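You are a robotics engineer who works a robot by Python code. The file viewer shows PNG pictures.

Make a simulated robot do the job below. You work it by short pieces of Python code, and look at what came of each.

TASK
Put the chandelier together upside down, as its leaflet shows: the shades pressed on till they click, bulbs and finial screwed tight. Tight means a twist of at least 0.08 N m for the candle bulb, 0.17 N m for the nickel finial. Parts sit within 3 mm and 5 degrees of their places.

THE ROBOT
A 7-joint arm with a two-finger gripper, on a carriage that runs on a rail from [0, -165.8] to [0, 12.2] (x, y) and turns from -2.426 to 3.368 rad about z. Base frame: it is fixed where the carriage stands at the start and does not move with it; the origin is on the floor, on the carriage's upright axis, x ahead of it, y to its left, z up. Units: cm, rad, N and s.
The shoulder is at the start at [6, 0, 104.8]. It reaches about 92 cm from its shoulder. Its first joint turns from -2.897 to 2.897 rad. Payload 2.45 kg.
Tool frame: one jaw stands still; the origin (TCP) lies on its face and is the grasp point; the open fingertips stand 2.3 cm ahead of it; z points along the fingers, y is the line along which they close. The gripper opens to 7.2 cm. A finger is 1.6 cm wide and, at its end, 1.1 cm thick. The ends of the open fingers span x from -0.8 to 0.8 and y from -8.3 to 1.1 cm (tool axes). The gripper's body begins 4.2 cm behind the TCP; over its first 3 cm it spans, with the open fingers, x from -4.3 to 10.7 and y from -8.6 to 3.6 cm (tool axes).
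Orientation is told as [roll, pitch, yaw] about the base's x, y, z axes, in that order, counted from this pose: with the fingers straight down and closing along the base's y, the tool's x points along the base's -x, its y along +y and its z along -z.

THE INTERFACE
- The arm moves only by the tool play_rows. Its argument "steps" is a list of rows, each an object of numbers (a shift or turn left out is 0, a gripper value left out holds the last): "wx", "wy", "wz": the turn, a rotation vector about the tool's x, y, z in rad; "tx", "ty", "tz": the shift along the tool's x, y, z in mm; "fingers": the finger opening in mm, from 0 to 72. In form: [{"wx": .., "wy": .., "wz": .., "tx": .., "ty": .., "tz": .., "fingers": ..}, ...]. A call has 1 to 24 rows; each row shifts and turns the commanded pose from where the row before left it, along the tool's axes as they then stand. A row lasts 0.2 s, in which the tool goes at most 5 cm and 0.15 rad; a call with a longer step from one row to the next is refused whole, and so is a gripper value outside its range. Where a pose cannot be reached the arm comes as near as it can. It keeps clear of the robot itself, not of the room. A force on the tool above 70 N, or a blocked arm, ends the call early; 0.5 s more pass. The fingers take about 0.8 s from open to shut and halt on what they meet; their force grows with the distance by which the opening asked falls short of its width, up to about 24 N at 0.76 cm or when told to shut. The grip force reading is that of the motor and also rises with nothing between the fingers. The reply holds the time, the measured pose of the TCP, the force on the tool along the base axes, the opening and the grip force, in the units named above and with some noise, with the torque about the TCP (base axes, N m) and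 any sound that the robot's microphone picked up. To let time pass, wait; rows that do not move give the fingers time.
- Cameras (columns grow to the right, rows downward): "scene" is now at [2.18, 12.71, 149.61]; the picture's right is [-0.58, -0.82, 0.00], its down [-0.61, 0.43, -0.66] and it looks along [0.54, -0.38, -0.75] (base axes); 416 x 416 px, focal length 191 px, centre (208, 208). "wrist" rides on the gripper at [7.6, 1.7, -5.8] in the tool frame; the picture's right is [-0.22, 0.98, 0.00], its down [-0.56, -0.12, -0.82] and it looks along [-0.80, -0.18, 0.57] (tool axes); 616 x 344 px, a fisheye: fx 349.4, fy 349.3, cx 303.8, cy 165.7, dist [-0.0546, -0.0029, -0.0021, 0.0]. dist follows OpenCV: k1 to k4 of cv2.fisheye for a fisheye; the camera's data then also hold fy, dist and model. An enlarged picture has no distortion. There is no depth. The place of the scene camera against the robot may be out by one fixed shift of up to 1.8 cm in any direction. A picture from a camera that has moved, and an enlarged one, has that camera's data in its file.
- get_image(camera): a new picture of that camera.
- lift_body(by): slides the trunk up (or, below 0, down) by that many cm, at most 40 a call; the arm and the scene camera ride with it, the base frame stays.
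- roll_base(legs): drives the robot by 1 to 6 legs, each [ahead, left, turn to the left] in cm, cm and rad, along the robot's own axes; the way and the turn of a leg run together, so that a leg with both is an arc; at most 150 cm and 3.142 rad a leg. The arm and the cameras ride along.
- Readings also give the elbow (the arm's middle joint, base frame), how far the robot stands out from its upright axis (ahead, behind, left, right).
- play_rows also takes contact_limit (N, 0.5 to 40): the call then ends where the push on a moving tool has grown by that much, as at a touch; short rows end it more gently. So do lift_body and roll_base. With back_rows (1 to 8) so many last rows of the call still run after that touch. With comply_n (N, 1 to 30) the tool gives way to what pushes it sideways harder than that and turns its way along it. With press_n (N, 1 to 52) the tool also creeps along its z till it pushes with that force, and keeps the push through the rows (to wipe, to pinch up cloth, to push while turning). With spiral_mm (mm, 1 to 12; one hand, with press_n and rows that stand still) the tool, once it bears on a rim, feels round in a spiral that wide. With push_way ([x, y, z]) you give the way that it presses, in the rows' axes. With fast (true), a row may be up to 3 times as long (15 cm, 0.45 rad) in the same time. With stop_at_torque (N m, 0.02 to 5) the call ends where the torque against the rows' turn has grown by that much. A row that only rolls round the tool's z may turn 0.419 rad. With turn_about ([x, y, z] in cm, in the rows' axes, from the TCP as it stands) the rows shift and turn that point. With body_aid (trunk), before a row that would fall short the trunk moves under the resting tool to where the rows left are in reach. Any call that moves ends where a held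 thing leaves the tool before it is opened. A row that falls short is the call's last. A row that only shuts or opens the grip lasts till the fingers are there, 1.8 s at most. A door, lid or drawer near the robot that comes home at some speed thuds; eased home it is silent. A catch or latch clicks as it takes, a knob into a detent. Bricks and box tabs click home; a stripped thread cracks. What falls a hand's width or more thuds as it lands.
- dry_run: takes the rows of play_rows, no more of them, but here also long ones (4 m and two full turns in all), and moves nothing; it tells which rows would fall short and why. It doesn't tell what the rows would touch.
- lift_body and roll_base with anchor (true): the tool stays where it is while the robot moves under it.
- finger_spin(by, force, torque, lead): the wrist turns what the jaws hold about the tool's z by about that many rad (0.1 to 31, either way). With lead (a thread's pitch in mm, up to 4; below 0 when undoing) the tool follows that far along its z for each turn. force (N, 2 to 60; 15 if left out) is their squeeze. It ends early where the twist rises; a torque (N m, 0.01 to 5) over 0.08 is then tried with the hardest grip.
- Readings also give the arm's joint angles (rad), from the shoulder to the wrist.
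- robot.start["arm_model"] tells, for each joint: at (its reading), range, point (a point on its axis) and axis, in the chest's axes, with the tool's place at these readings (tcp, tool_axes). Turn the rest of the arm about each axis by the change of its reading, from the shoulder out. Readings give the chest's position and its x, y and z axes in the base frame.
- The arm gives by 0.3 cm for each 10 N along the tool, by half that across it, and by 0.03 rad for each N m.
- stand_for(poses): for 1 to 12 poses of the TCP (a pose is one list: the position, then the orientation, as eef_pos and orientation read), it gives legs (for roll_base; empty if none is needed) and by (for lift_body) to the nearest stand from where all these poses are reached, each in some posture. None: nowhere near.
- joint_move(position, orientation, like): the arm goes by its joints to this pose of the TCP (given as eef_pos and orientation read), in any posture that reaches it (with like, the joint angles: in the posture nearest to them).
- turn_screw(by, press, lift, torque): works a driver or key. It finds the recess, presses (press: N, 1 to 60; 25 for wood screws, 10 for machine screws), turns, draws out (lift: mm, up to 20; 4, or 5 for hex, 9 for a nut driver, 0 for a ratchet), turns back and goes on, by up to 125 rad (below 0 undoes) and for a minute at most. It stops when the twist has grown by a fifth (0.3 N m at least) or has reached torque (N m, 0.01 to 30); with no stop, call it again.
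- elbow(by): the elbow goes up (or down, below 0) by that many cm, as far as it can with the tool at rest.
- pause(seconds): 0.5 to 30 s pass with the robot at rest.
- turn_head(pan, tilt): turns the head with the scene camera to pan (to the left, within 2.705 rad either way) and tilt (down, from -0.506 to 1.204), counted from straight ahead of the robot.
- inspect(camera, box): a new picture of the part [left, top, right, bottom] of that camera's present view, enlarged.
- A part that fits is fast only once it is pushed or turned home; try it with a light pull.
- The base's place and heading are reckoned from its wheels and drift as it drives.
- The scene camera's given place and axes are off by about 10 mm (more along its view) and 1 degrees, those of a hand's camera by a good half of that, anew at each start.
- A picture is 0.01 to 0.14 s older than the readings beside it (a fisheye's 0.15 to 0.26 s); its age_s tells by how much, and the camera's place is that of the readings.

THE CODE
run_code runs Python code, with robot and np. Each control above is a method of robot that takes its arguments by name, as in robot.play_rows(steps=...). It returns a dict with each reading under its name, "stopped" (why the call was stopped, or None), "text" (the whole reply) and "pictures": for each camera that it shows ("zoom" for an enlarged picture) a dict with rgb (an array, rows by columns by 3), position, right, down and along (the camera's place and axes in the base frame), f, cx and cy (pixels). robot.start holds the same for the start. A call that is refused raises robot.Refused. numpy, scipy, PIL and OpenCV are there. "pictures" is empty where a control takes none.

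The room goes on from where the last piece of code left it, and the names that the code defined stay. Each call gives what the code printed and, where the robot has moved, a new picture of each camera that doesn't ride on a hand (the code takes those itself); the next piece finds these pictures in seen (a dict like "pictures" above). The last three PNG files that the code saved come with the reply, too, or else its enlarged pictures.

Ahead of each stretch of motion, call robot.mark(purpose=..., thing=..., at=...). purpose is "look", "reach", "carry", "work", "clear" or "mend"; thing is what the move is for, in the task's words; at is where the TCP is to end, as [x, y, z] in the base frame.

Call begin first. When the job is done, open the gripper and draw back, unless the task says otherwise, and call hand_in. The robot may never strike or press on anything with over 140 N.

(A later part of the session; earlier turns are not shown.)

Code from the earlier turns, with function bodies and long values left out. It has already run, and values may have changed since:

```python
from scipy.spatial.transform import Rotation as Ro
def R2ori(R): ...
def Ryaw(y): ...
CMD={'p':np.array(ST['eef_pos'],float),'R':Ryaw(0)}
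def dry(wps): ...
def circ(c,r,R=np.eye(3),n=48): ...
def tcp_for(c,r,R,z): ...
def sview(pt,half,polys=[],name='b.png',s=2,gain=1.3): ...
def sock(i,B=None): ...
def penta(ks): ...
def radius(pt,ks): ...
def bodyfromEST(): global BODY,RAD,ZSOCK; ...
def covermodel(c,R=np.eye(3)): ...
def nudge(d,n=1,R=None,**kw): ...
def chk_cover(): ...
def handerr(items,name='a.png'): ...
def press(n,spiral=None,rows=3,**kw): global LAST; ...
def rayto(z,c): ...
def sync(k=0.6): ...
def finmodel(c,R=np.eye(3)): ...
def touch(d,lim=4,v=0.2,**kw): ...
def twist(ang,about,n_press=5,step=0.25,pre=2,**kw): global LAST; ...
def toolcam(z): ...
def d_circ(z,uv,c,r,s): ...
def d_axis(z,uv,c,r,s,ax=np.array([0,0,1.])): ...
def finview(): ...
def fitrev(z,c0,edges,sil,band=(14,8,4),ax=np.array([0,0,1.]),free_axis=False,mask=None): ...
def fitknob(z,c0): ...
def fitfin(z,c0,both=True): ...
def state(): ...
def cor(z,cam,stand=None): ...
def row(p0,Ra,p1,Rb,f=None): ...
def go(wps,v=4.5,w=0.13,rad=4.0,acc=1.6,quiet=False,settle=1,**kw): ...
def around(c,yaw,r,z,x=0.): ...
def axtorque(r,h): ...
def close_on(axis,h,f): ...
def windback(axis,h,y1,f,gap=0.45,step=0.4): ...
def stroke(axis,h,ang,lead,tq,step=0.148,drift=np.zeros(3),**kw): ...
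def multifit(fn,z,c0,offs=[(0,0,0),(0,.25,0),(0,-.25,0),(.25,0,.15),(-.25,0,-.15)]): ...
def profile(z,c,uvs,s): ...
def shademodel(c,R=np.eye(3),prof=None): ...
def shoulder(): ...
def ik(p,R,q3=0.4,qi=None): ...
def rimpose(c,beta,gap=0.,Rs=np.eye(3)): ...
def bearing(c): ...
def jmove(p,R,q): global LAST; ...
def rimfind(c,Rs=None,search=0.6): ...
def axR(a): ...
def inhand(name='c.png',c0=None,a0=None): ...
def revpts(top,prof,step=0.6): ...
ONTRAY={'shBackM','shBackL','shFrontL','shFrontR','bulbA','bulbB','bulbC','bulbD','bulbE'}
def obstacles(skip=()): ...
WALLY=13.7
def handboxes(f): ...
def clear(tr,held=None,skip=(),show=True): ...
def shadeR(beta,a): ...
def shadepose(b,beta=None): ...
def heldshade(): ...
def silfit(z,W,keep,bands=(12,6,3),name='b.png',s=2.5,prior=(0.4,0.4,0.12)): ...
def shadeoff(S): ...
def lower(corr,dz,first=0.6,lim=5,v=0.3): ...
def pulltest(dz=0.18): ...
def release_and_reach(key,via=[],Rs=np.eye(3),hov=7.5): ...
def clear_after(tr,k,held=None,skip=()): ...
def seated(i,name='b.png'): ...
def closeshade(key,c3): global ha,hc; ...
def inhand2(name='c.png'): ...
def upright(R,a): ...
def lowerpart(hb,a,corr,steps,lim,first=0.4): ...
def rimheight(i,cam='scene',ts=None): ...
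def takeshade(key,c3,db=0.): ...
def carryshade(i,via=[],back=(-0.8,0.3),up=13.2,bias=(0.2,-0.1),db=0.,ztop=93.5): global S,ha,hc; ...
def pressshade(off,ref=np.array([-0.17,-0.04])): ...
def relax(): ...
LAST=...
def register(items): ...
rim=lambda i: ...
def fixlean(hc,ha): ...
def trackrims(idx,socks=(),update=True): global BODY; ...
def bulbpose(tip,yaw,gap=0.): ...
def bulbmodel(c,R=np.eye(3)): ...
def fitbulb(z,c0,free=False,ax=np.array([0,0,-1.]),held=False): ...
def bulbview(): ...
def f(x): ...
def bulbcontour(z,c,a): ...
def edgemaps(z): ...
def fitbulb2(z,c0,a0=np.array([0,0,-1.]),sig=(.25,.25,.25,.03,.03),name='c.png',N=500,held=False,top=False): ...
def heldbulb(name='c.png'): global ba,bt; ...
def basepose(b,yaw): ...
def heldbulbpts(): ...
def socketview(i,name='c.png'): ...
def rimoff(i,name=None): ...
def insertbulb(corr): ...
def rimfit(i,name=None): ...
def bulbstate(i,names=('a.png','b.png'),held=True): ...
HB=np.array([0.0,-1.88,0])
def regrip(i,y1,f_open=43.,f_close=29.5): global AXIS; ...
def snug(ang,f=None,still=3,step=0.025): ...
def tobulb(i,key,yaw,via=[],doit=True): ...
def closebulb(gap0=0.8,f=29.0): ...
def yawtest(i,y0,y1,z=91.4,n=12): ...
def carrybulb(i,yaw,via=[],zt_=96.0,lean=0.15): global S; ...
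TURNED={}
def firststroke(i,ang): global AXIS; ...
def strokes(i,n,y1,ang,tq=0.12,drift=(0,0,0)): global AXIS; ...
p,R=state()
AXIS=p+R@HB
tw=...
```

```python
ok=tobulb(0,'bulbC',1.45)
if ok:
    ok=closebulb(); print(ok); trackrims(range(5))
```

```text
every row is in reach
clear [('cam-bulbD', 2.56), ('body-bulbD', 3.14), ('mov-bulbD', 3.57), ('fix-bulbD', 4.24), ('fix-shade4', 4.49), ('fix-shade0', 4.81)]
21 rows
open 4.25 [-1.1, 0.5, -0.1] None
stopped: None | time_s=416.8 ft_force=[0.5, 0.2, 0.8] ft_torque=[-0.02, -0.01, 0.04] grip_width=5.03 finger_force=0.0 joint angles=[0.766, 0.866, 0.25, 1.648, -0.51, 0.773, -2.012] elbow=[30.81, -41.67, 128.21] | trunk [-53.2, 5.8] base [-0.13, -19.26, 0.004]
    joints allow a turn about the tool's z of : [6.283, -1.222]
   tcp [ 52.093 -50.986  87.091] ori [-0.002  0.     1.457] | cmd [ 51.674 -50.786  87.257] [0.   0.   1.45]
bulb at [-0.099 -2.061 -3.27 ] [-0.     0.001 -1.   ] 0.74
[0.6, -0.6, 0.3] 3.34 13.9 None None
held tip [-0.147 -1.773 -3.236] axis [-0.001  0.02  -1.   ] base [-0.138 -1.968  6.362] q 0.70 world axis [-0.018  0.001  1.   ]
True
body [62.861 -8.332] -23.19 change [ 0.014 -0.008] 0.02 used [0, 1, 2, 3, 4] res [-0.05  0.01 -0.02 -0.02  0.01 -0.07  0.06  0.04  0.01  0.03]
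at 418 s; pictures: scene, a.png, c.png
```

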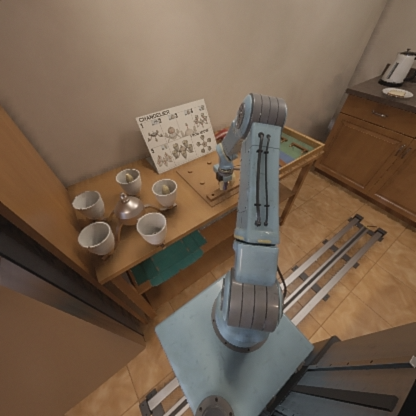

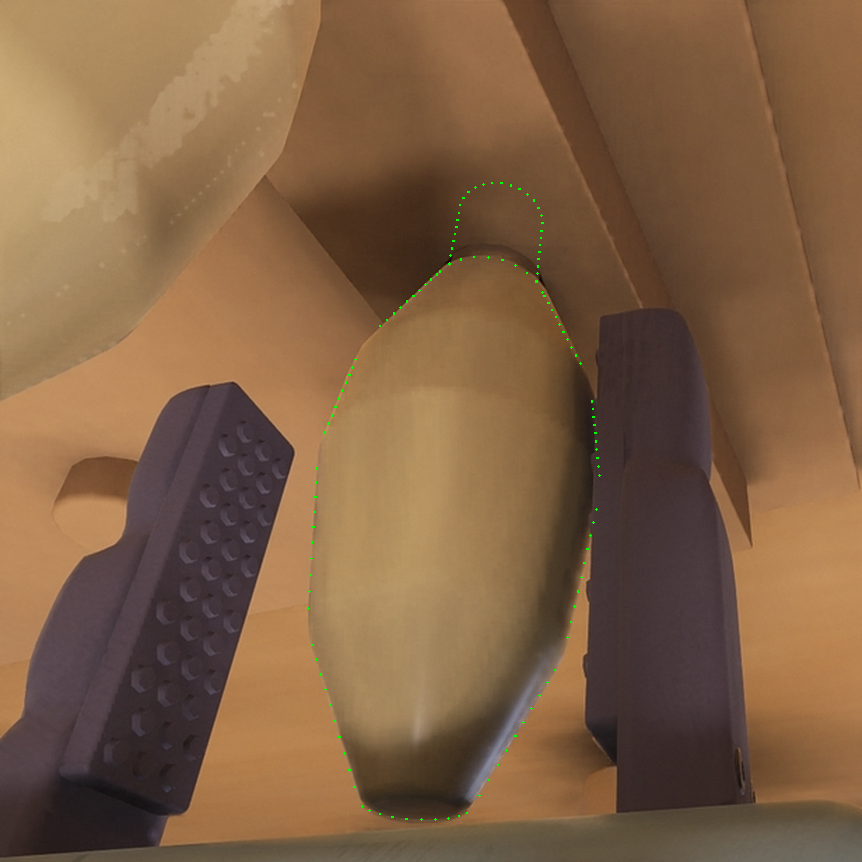

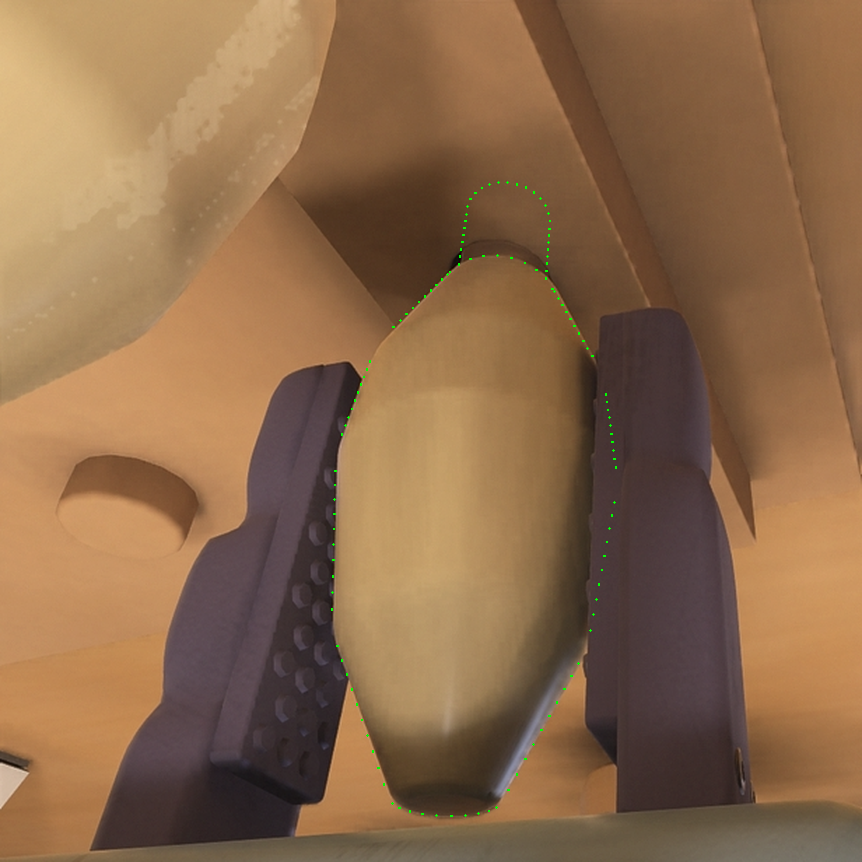

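```python
ONTRAY.discard('bulbC'); print(WALLY)
def wallgap(i,y):
    R=Ryaw(y); p=sock(i)-R@(HB-[0,.42,0]); p2=sock(i)-R@HB; o={}
    bx=dict(handboxes(43)); bx['spec']=([-4.3,-8.6,-7.2],[10.7,3.6,-4.2])
    for k,(lo,hi) in bx.items(): o[k]=round(WALLY-max(p[1],p2[1])-np.maximum(R[1]*lo,R[1]*hi).sum(),2)
    o['wrist']=round(WALLY-max(p[1],p2[1])-5.2,2)
    return {k:float(v) for k,v in o.items() if k not in('fix','mov')}
for y in (2.9,2.8,2.7,2.6,0.2,0,-0.1,-0.2): print(1,y,wallgap(1,y))
for y in (2.8,2.7,2.6,2.5,2.3,2.0,1.57,1.0,0.8,0.6,0.4): print(2,y,wallgap(2,y))
```

```text
13.7
1 2.9 {'body': 2.4, 'box': 4.06, 'cam': 11.42, 'spec': 2.05, 'wrist': 6.22}
1 2.8 {'body': 2.37, 'box': 3.77, 'cam': 11.57, 'spec': 1.83, 'wrist': 6.17}
1 2.7 {'body': 2.41, 'box': 3.54, 'cam': 11.7, 'spec': 1.69, 'wrist': 6.1}
1 2.6 {'body': 2.52, 'box': 3.37, 'cam': 11.81, 'spec': 1.62, 'wrist': 6.01}
1 0.2 {'body': 3.34, 'box': 3.92, 'cam': 3.82, 'spec': 2.96, 'wrist': 2.15}
1 0 {'body': 3.7, 'box': 4.7, 'cam': 3.3, 'spec': 3.7, 'wrist': 2.1}
1 -0.1 {'body': 3.49, 'box': 4.92, 'cam': 2.26, 'spec': 2.66, 'wrist': 2.11}
1 -0.2 {'body': 3.34, 'box': 5.19, 'cam': 1.3, 'spec': 1.69, 'wrist': 2.15}
2 2.8 {'body': 0.61, 'box': 2.01, 'cam': 9.81, 'spec': 0.07, 'wrist': 4.41}
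2 2.7 {'body': 0.65, 'box': 1.78, 'cam': 9.94, 'spec': -0.07, 'wrist': 4.34}
2 2.6 {'body': 0.76, 'box': 1.61, 'cam': 10.06, 'spec': -0.13, 'wrist': 4.25}
2 2.5 {'body': 0.94, 'box': 1.51, 'cam': 10.14, 'spec': -0.12, 'wrist': 4.15}
2 2.3 {'body': 1.51, 'box': 1.48, 'cam': 10.25, 'spec': 0.16, 'wrist': 3.89}
2 2.0 {'body': 2.82, 'box': 1.92, 'cam': 10.23, 'spec': 1.14, 'wrist': 3.42}
2 1.57 {'body': 5.44, 'box': 3.44, 'cam': 9.84, 'spec': 3.54, 'wrist': 2.64}
2 1.0 {'body': 2.63, 'box': 1.49, 'cam': 6.12, 'spec': 1.04, 'wrist': 1.4}
2 0.8 {'body': 2.01, 'box': 1.27, 'cam': 4.89, 'spec': 0.65, 'wrist': 1.04}
2 0.6 {'body': 1.62, 'box': 1.31, 'cam': 3.77, 'spec': 0.54, 'wrist': 0.74}
2 0.4 {'body': 1.47, 'box': 1.62, 'cam': 2.82, 'spec': 0.73, 'wrist': 0.52}
at 418 s; pictures: none, as the robot has not moved
```

```python
o=carrybulb(1,2.7,zt_=96.6)
```

```text
22 rows
every row is in reach
clear [('fix-shade1', 1.09), ('mov-shade1', 1.8), ('body-wall', 2.4), ('held-bulb4', 2.55), ('held-shade1', 2.95), ('held-shade4', 3.22)]
stopped: None | time_s=423.2 ft_force=[-1.5, 0.6, 0.0] ft_torque=[0.02, -0.03, -0.01] grip_width=3.34 finger_force=13.9 joint angles=[-0.148, 1.136, 0.489, 0.824, -0.894, 1.496, -2.611] elbow=[43.5, -11.7, 118.82] | trunk [-53.2, 5.8] base [-0.13, -19.26, 0.004]
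    joints allow a turn about the tool's z of : [6.283, -0.349]
   tcp [72.471  2.459 94.35 ] ori [-0.006 -0.001  2.701] | cmd [72.943  2.41  94.13 ] [0.  0.  2.7]
held tip [-0.25  -1.822 -3.197] axis [-0.013  0.011 -1.   ] base [-0.128 -1.925  6.402] q 0.80 world axis [-0.017 -0.011  1.   ]
socket seen-known [ 0.012 -0.181  0.   ] 0.55 rim [ 0.027 -0.187  0.   ] [-0.037 -0.099 -0.089] 0.63 | base-socket [-0.569  0.377  1.231]
rimfit world [73.698  4.008 93.339] -known [-0.044 -0.093 -0.111] q 0.49 base-rim [-0.513  0.289]
at 423 s; pictures: scene, b.png, a.png, c.png
```

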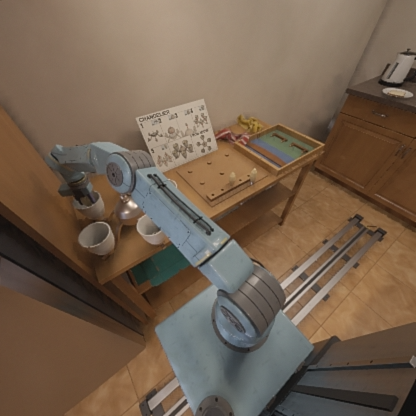

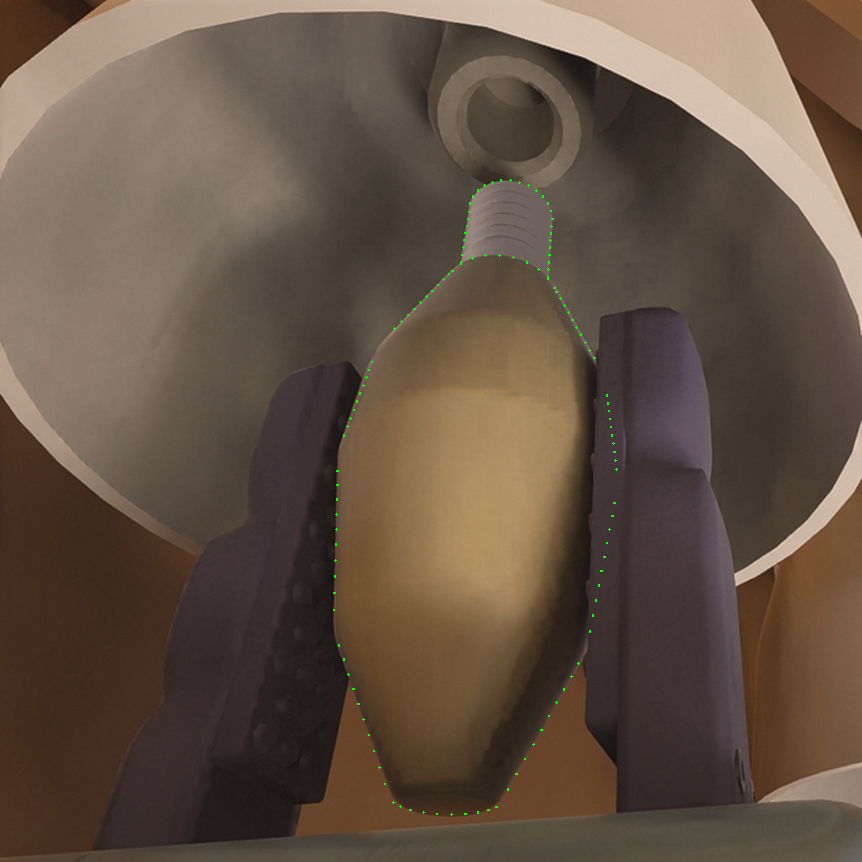

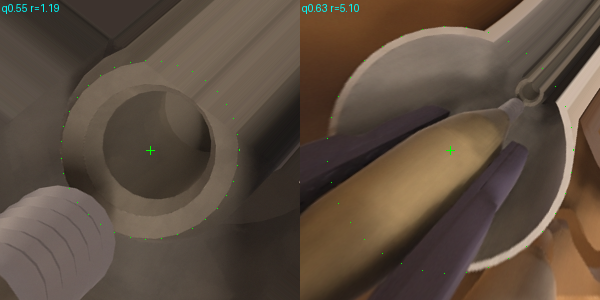

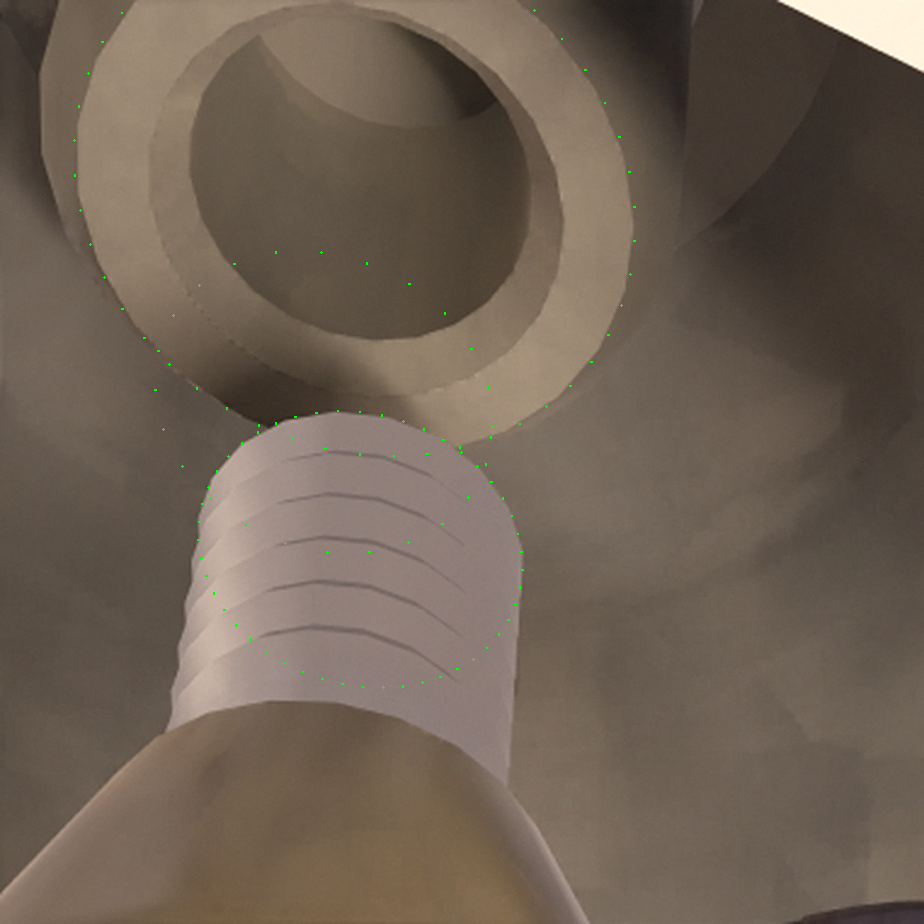

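```python
r=insertbulb(np.array([0.49,-0.28])); bulbstate(1)
```

```text
stopped: stopped in row 11: the force on the tool changed by as much as was asked; the commanded pose now lies on the row's line, as far along as the tool got | time_s=425.9 ft_force=[0.6, 0.9, 0.3] ft_torque=[0.02, 0.01, 0.01] grip_width=3.34 finger_force=13.8 joint angles=[-0.159, 1.187, 0.475, 0.777, -0.899, 1.501, -2.628] elbow=[44.18, -11.16, 116.93] | trunk [-53.2, 5.8] base [-0.13, -19.26, 0.004]
    joints allow a turn about the tool's z of : [6.283, -0.349]
    stopped in row 11 : the force on the tool changed by as much as was asked; the commanded pose now lies on the row's line, as far along as the tool got
   tcp [73.135  2.329 92.079] ori [ 0.007 -0.004  2.699] | cmd [73.254  2.19  90.956] [ 0.005 -0.006  2.701]
  rim [-0.2   -1.84  -1.422] q 0.64 | tip [-0.459 -1.924 -3.11 ] q 0.80 tip over rim 1.69 off [-0.259 -0.083]
at 426 s; pictures: scene, a.png, b.png
```

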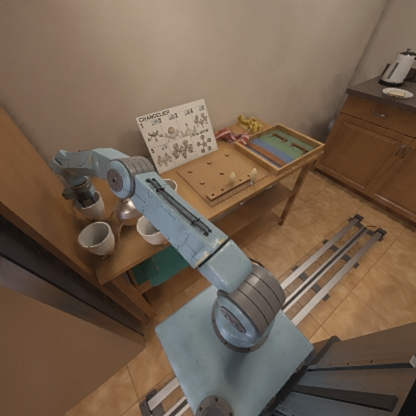

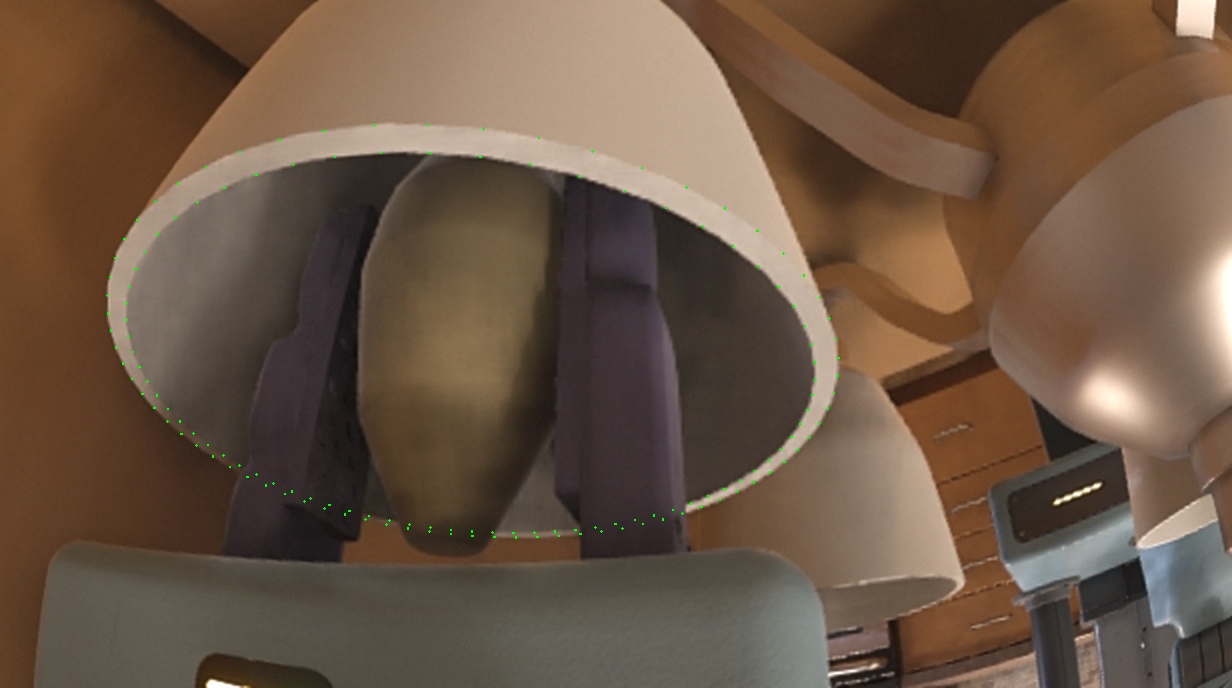

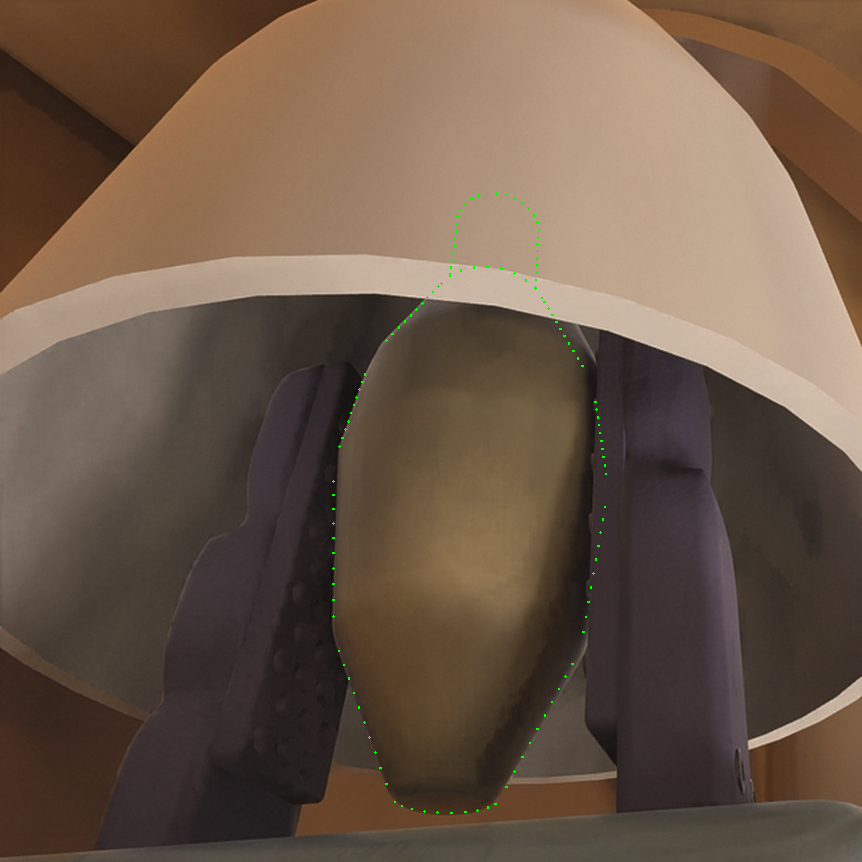

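```python
def firststroke(i,ang,hx=0.,drift=(0,0,0)):
    global AXIS
    h=HB+[hx,0,0]; AXIS=CMD['p']+CMD['R']@h; y0=R2ori(CMD['R'])[2]
    if not dry([(AXIS-Ryaw(y)@h,Ryaw(y)) for y in np.linspace(y0,y0-ang,8)[1:]]): return None
    robot.mark(purpose='work',thing='screw the candle bulb into its socket',at=(AXIS-Ryaw(y0-ang)@h).tolist())
    r,AXIS=stroke(AXIS,h,ang,0.1,0.16,press_n=3,drift=np.array(drift)/ang)
    CMD['p'][2]=state()[0][2]-0.05; AXIS[2]=CMD['p'][2]; TURNED[i]=y0-r['orientation'][2]; print(r['joint angles'],r['elbow'])
    return r
r=firststroke(1,2.72,-0.19,(-.1,.03,0)); bulbstate(1); sview(state()[0]+[0,0,6],60,[],'c.png')
```

```text
every row is in reach
stroke 2.72 None F [-5.5, 2.1, 1.5] T [0.14, 0.06, -0.08] axis twist 0.013 w 3.34 13.9 axis err [-0.272  0.042 -0.126] t 430.9 []
[-0.346, 1.234, 0.028, 0.6, -0.483, 1.559, -0.07] [43.15, -5.88, 114.7]
  rim [-0.163 -1.814 -1.573] q 0.54 | tip [-0.463 -1.975 -3.124] q 0.83 tip over rim 1.55 off [-0.3   -0.161]
at 431 s; pictures: scene, a.png, b.png, c.png
```

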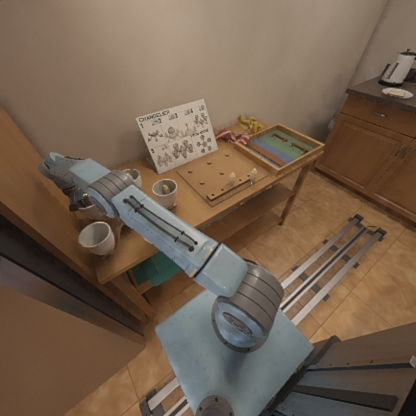

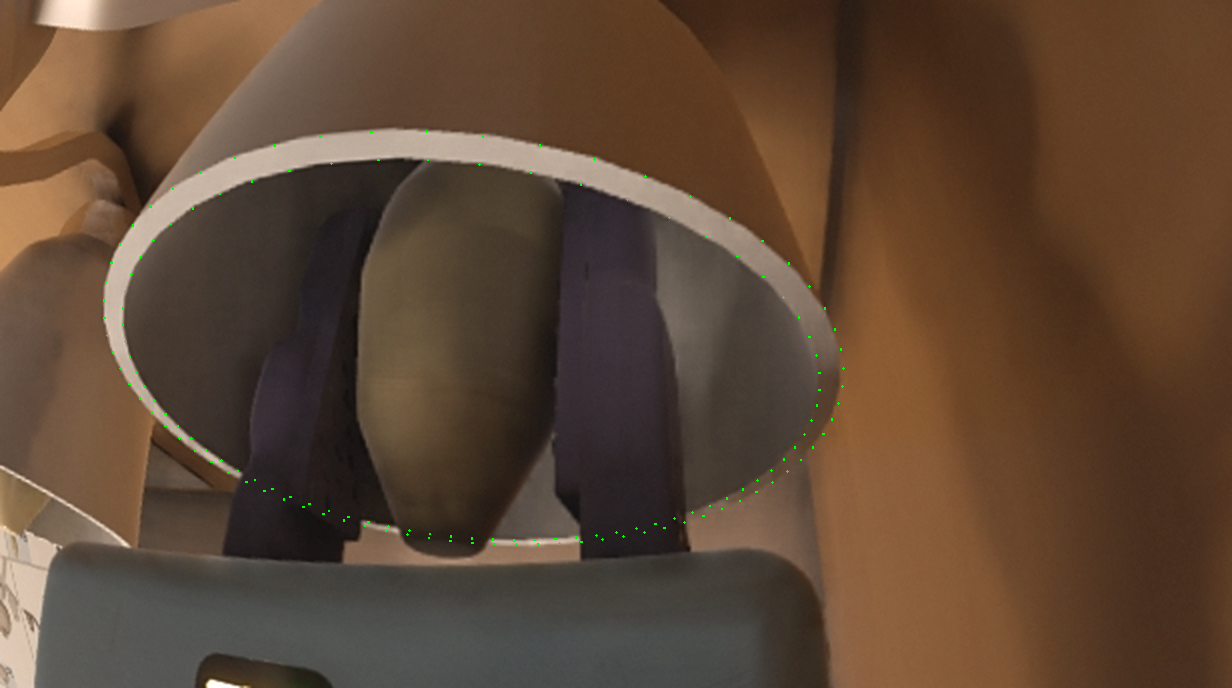

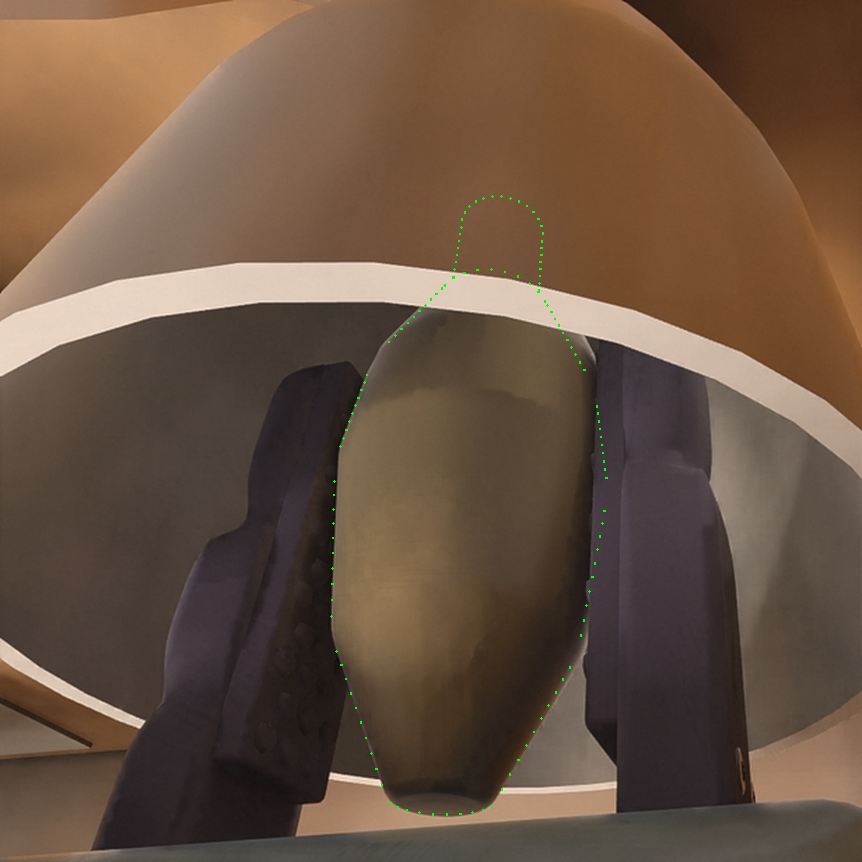

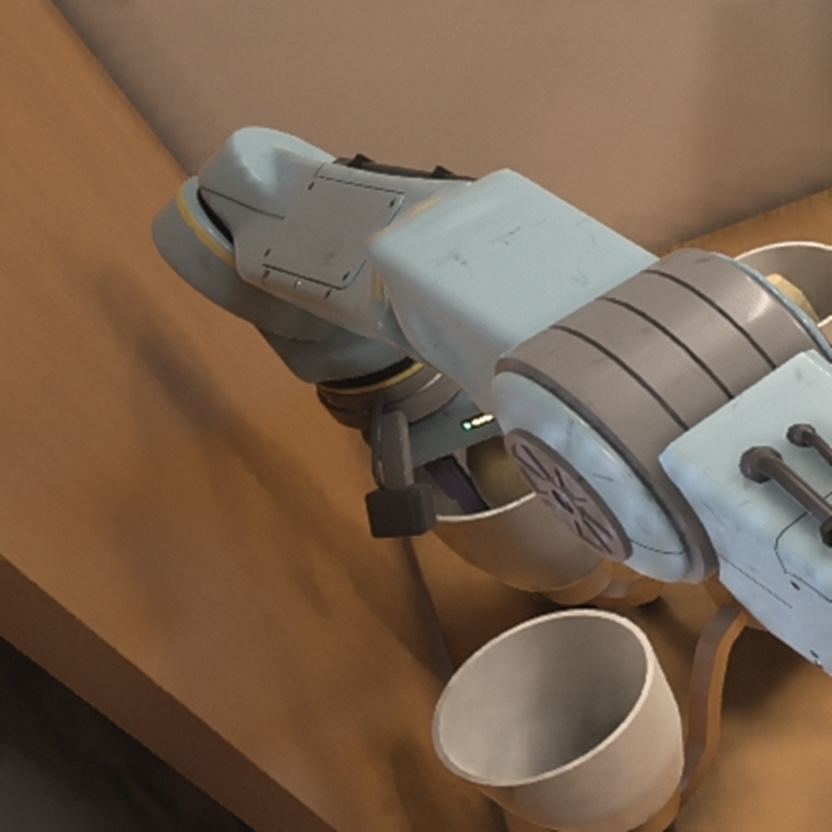

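```python
am=robot.start['arm_model']; print(am)
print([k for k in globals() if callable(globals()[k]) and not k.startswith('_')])
```

```text
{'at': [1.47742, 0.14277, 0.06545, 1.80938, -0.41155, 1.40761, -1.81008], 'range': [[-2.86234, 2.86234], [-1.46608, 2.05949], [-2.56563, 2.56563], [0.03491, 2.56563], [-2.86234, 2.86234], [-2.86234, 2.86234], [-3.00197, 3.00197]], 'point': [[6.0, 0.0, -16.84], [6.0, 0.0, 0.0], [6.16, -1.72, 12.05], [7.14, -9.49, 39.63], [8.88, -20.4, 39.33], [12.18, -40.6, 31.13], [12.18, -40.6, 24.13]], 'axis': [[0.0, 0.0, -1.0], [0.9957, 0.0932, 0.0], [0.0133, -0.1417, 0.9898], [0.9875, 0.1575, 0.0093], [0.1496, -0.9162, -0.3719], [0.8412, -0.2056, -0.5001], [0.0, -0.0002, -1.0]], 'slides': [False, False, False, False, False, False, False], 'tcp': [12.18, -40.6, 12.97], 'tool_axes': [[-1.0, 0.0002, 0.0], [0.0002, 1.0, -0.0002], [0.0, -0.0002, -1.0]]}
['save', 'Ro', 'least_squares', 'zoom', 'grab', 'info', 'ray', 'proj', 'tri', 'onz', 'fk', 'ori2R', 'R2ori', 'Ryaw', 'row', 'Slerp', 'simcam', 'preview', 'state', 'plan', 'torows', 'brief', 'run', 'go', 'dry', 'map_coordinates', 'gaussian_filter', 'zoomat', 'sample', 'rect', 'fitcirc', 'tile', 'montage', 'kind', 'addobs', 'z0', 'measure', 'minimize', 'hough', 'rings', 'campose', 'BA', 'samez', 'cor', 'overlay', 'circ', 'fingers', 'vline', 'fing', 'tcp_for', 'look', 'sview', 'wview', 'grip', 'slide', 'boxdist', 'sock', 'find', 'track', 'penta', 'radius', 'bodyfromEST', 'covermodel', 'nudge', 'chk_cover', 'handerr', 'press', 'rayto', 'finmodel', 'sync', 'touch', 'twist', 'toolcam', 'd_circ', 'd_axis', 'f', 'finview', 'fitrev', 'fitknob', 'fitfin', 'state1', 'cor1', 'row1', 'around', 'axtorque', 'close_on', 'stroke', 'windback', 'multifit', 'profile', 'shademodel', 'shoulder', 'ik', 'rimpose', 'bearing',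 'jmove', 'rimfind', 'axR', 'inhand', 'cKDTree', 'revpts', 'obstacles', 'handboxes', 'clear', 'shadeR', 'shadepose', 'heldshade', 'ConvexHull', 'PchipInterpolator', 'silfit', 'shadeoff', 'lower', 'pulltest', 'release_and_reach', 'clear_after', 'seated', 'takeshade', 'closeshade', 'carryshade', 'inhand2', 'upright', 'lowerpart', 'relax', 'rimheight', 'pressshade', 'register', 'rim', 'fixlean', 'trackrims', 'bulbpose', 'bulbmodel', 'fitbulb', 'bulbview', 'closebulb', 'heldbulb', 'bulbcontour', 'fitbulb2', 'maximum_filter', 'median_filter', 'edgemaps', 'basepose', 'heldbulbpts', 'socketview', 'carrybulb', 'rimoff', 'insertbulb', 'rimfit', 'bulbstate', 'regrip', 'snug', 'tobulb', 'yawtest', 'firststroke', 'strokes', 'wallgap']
at 431 s; pictures: none, as the robot has not moved
```

```python
def joints_world(r):
    q=np.array(r['joint angles']); Pn=np.array(am['point']+[am['tcp']],float); A=np.array(am['axis'],float)
    for j in range(7):
        Rj=Ro.from_rotvec(A[j]*(q[j]-am['at'][j])).as_matrix(); Pn[j+1:]=Pn[j]+(Pn[j+1:]-Pn[j])@Rj.T; A[j+1:]=A[j+1:]@Rj.T
    C=np.array(r['chest axes']); return np.array(r['chest position'])+Pn@C,A@C
Pn,A=joints_world(LAST); print(Pn,A,state()[0])
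W=Pn[5]+(state()[0]-Pn[7]); a6=A[5]*np.sign(A[5][1])
z=sview(W,35,[np.array([W+a6*t for t in np.arange(0,6.1,1)]),circ(W+a6*4,3.5,axR(a6),60),circ(W-[0,0,7],3.7,n=60)],'a.png',2)
```

```text
[[  6.038 -19.189  88.043]
 [  6.03  -19.188 104.883]
 [ 16.815 -15.234 108.915]
 [ 43.142  -5.467 114.7  ]
 [ 53.451  -1.61  115.706]
 [ 73.321   6.045 109.982]
 [ 73.308   6.064 102.982]
 [ 73.291   6.096  91.822]] [[ 0.001 -0.    -1.   ]
 [-0.344  0.939 -0.   ]
 [ 0.886  0.325  0.331]
 [-0.353  0.935  0.026]
 [ 0.901  0.347 -0.26 ]
 [ 0.079  0.864 -0.498]
 [-0.002  0.003 -1.   ]] [73.365  5.927 91.901]
at 431 s; pictures: a.png
```

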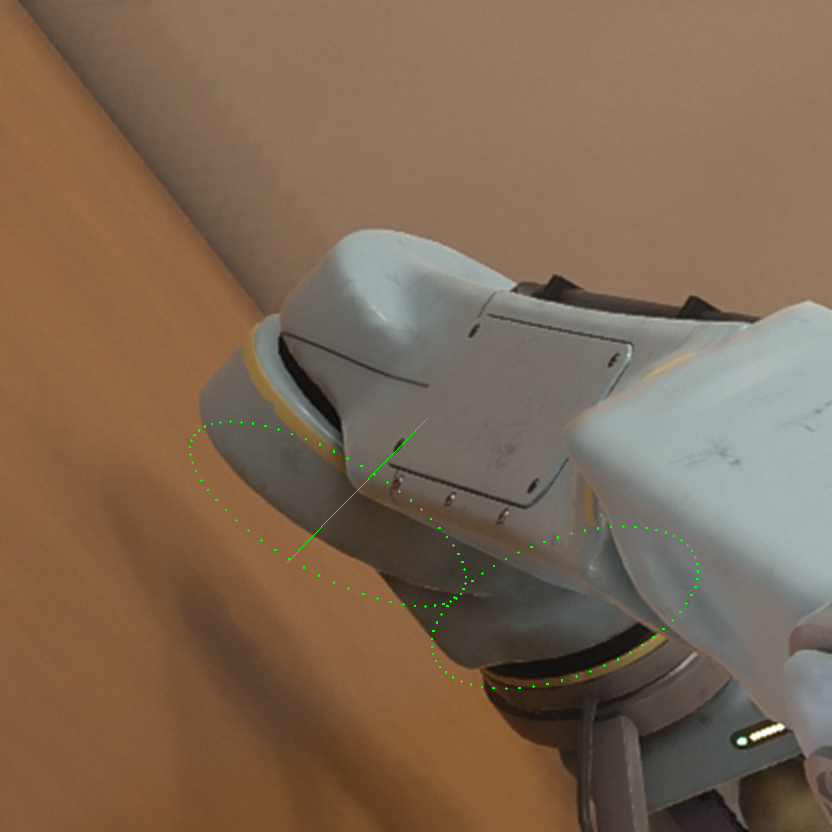

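```python
print(strokes(1,3,2.75,2.78,tq=0.12,drift=(-.2,.08,0)))
```

```text
rim [-0.061 -2.432 -1.767] q 0.65 | tip [-0.052 -2.406 -3.404] q 0.93 tip over rim 1.64 off [0.009 0.025]
   F at close [-0.9, -3.5, 0.3]
stroke 2.78 None F [-4.0, -2.1, -0.2] T [0.01, 0.01, -0.01] axis twist 0.050 w 3.35 11.6 axis err [-0.147 -0.156  0.058] t 439.5 []
   turned 5.51 [43.85, -6.23, 113.94]
  rim [ 0.014 -2.255 -1.783] q 0.62 | tip [ 0.021 -2.265 -3.301] q 0.92 tip over rim 1.52 off [ 0.007 -0.011]
   F at close [-1.0, -0.4, -0.1]
stroke 2.78 None F [-3.6, -4.1, 0.7] T [0.04, 0.01, -0.01] axis twist 0.038 w 3.28 9.9 axis err [ 0.027 -0.19  -0.1  ] t 448.2 []
   turned 8.29 [44.1, -7.4, 113.15]
  rim [ 0.047 -2.118 -1.719] q 0.64 | tip [ 0.084 -2.092 -3.132] q 0.93 tip over rim 1.41 off [0.037 0.026]
   F at close [0.1, -0.5, -1.3]
stroke 2.78 stopped in row 19: the torque grew by the amount asked; the commanded pose is now the measured one F [0.1, -1.4, -0.2] T [-0.02, 0.0, -0.06] axis twist -0.065 w 3.33 11.8 axis err [-0.064 -0.082 -0.23 ] t 457.0 []
   turned 11.07 [44.44, -7.78, 113.54]
stop
at 457 s; pictures: scene, a.png, b.png
```

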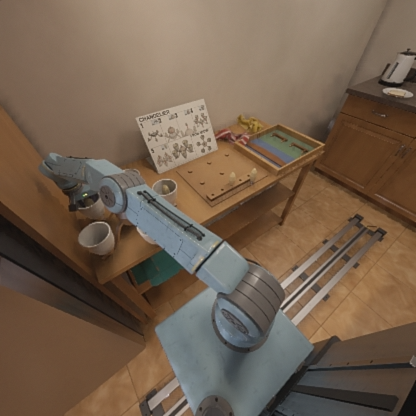

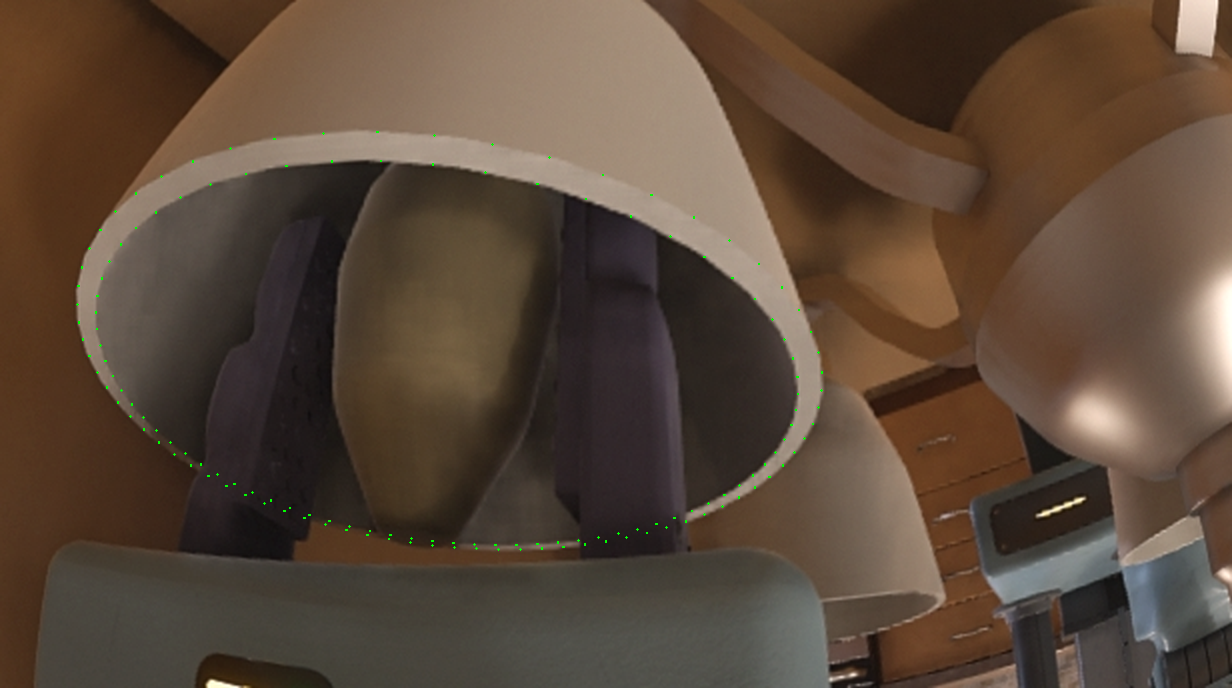

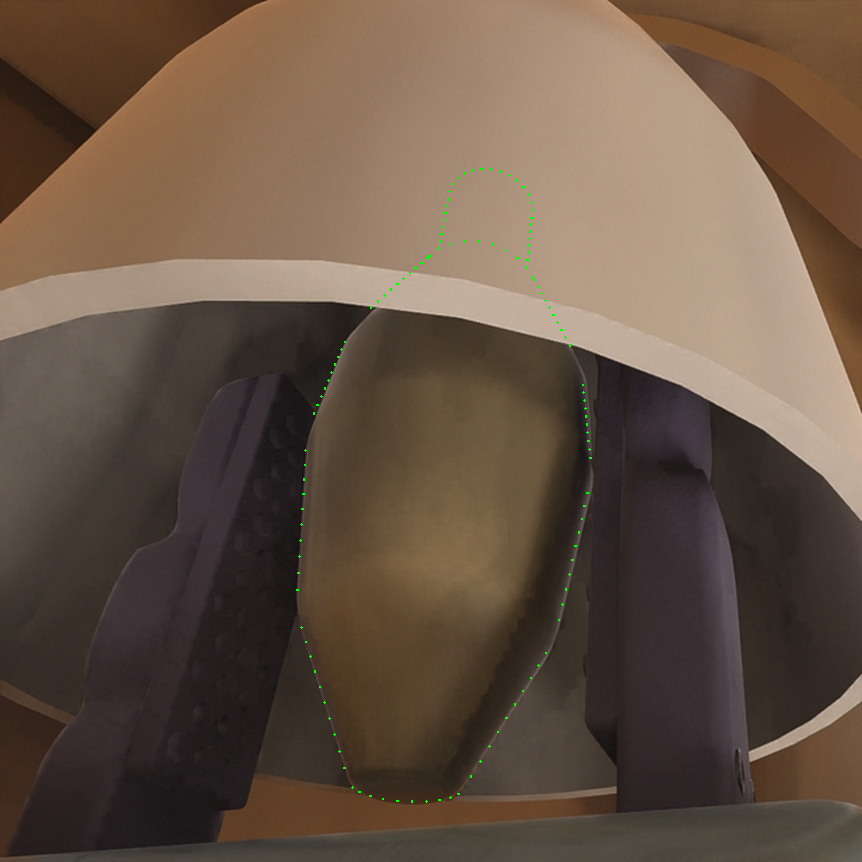

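```python
AXIS[2]=CMD['p'][2]=state()[0][2]; AXIS[2]+=0.1
print(strokes(1,3,2.75,2.78,tq=0.13,drift=(-.27,.02,0)))
```

```text
rim [-0.041 -2.334 -1.708] q 0.63 | tip [-0.081 -2.359 -2.989] q 0.89 tip over rim 1.28 off [-0.041 -0.025]
   F at close [-0.9, -4.2, -0.5]
stroke 2.61 stopped in row 19: the torque grew by the amount asked; the commanded pose is now the measured one F [0.5, -0.6, -0.3] T [-0.03, 0.03, 0.0] axis twist -0.008 w 3.34 11.9 axis err [ 0.15  -0.158  0.101] t 465.9 []
   turned 13.68 [44.4, -8.39, 114.2]
stop
at 466 s; pictures: scene, a.png, b.png
```

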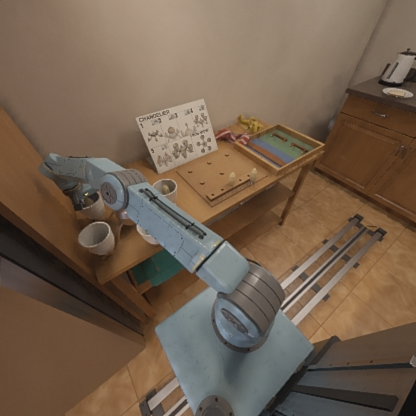

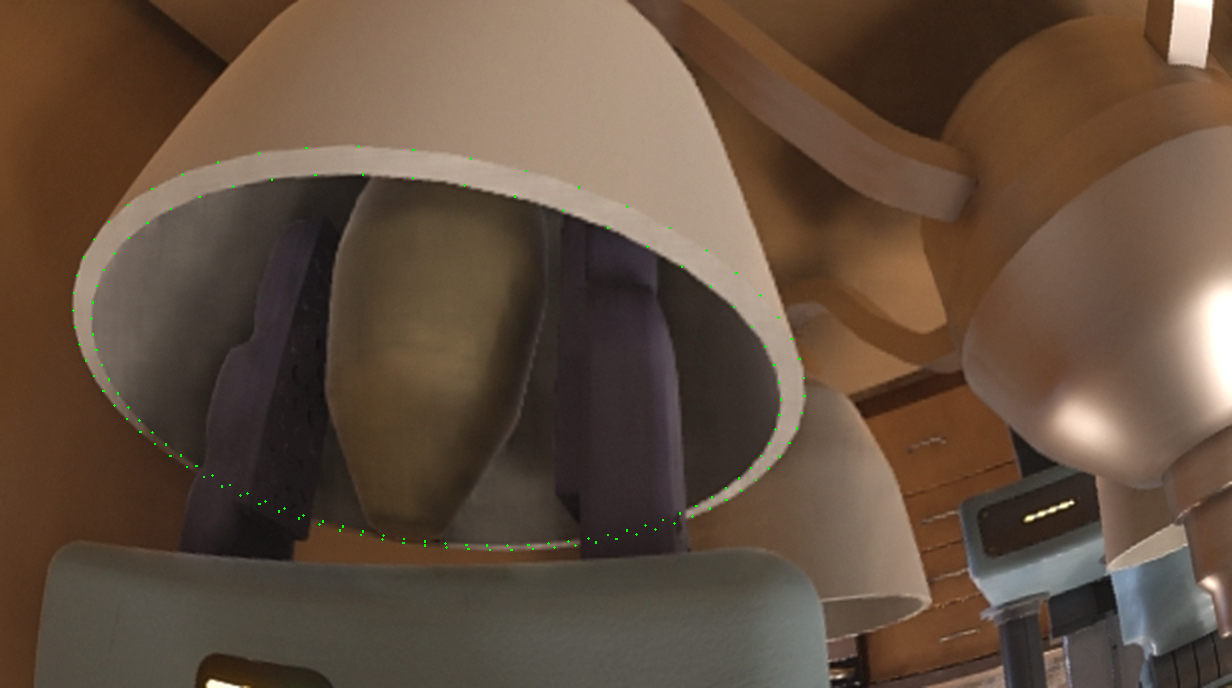

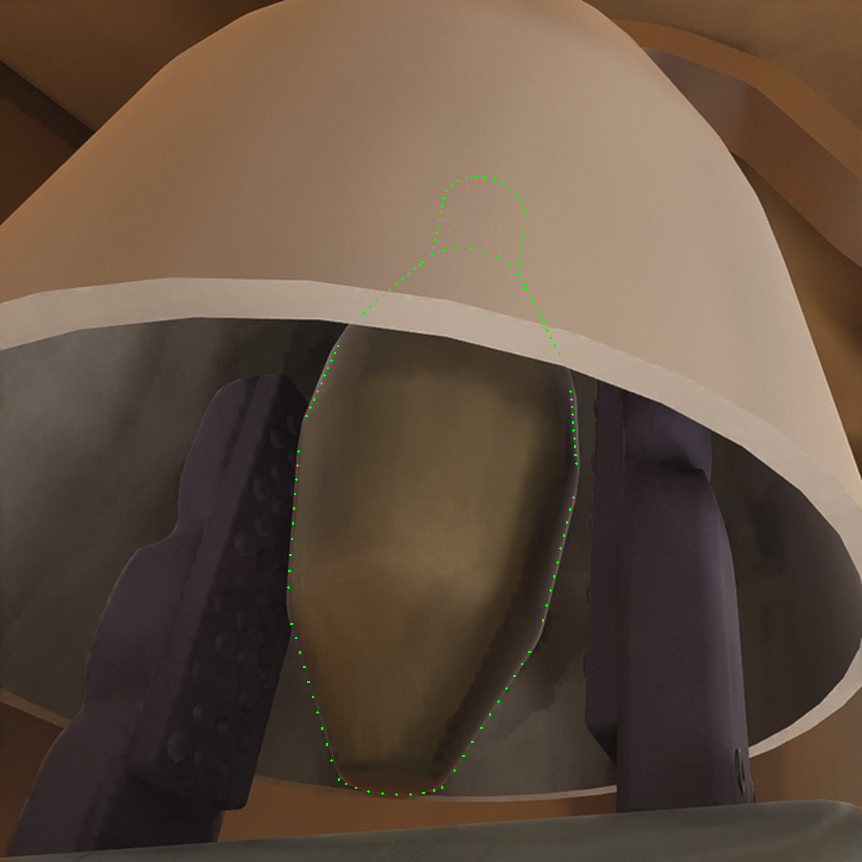

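```python
trackrims([0,2,3,4]); bulbstate(1); p,R=state(); print(p,R2ori(R),sock(1)); sview(p+[0,0,6],45,[],'c.png')
```

```text
too few {2: array([54.402,  5.923, 93.45 ])}
  rim [ 0.093 -1.822 -1.906] q 0.58 | tip [-0.142 -1.971 -3.062] q 0.85 tip over rim 1.16 off [-0.236 -0.15 ]
[73.423  5.883 91.596] [ 0.    -0.004  0.14 ] [73.742  4.101 86.73 ]
at 466 s; pictures: a.png, b.png, c.png
```

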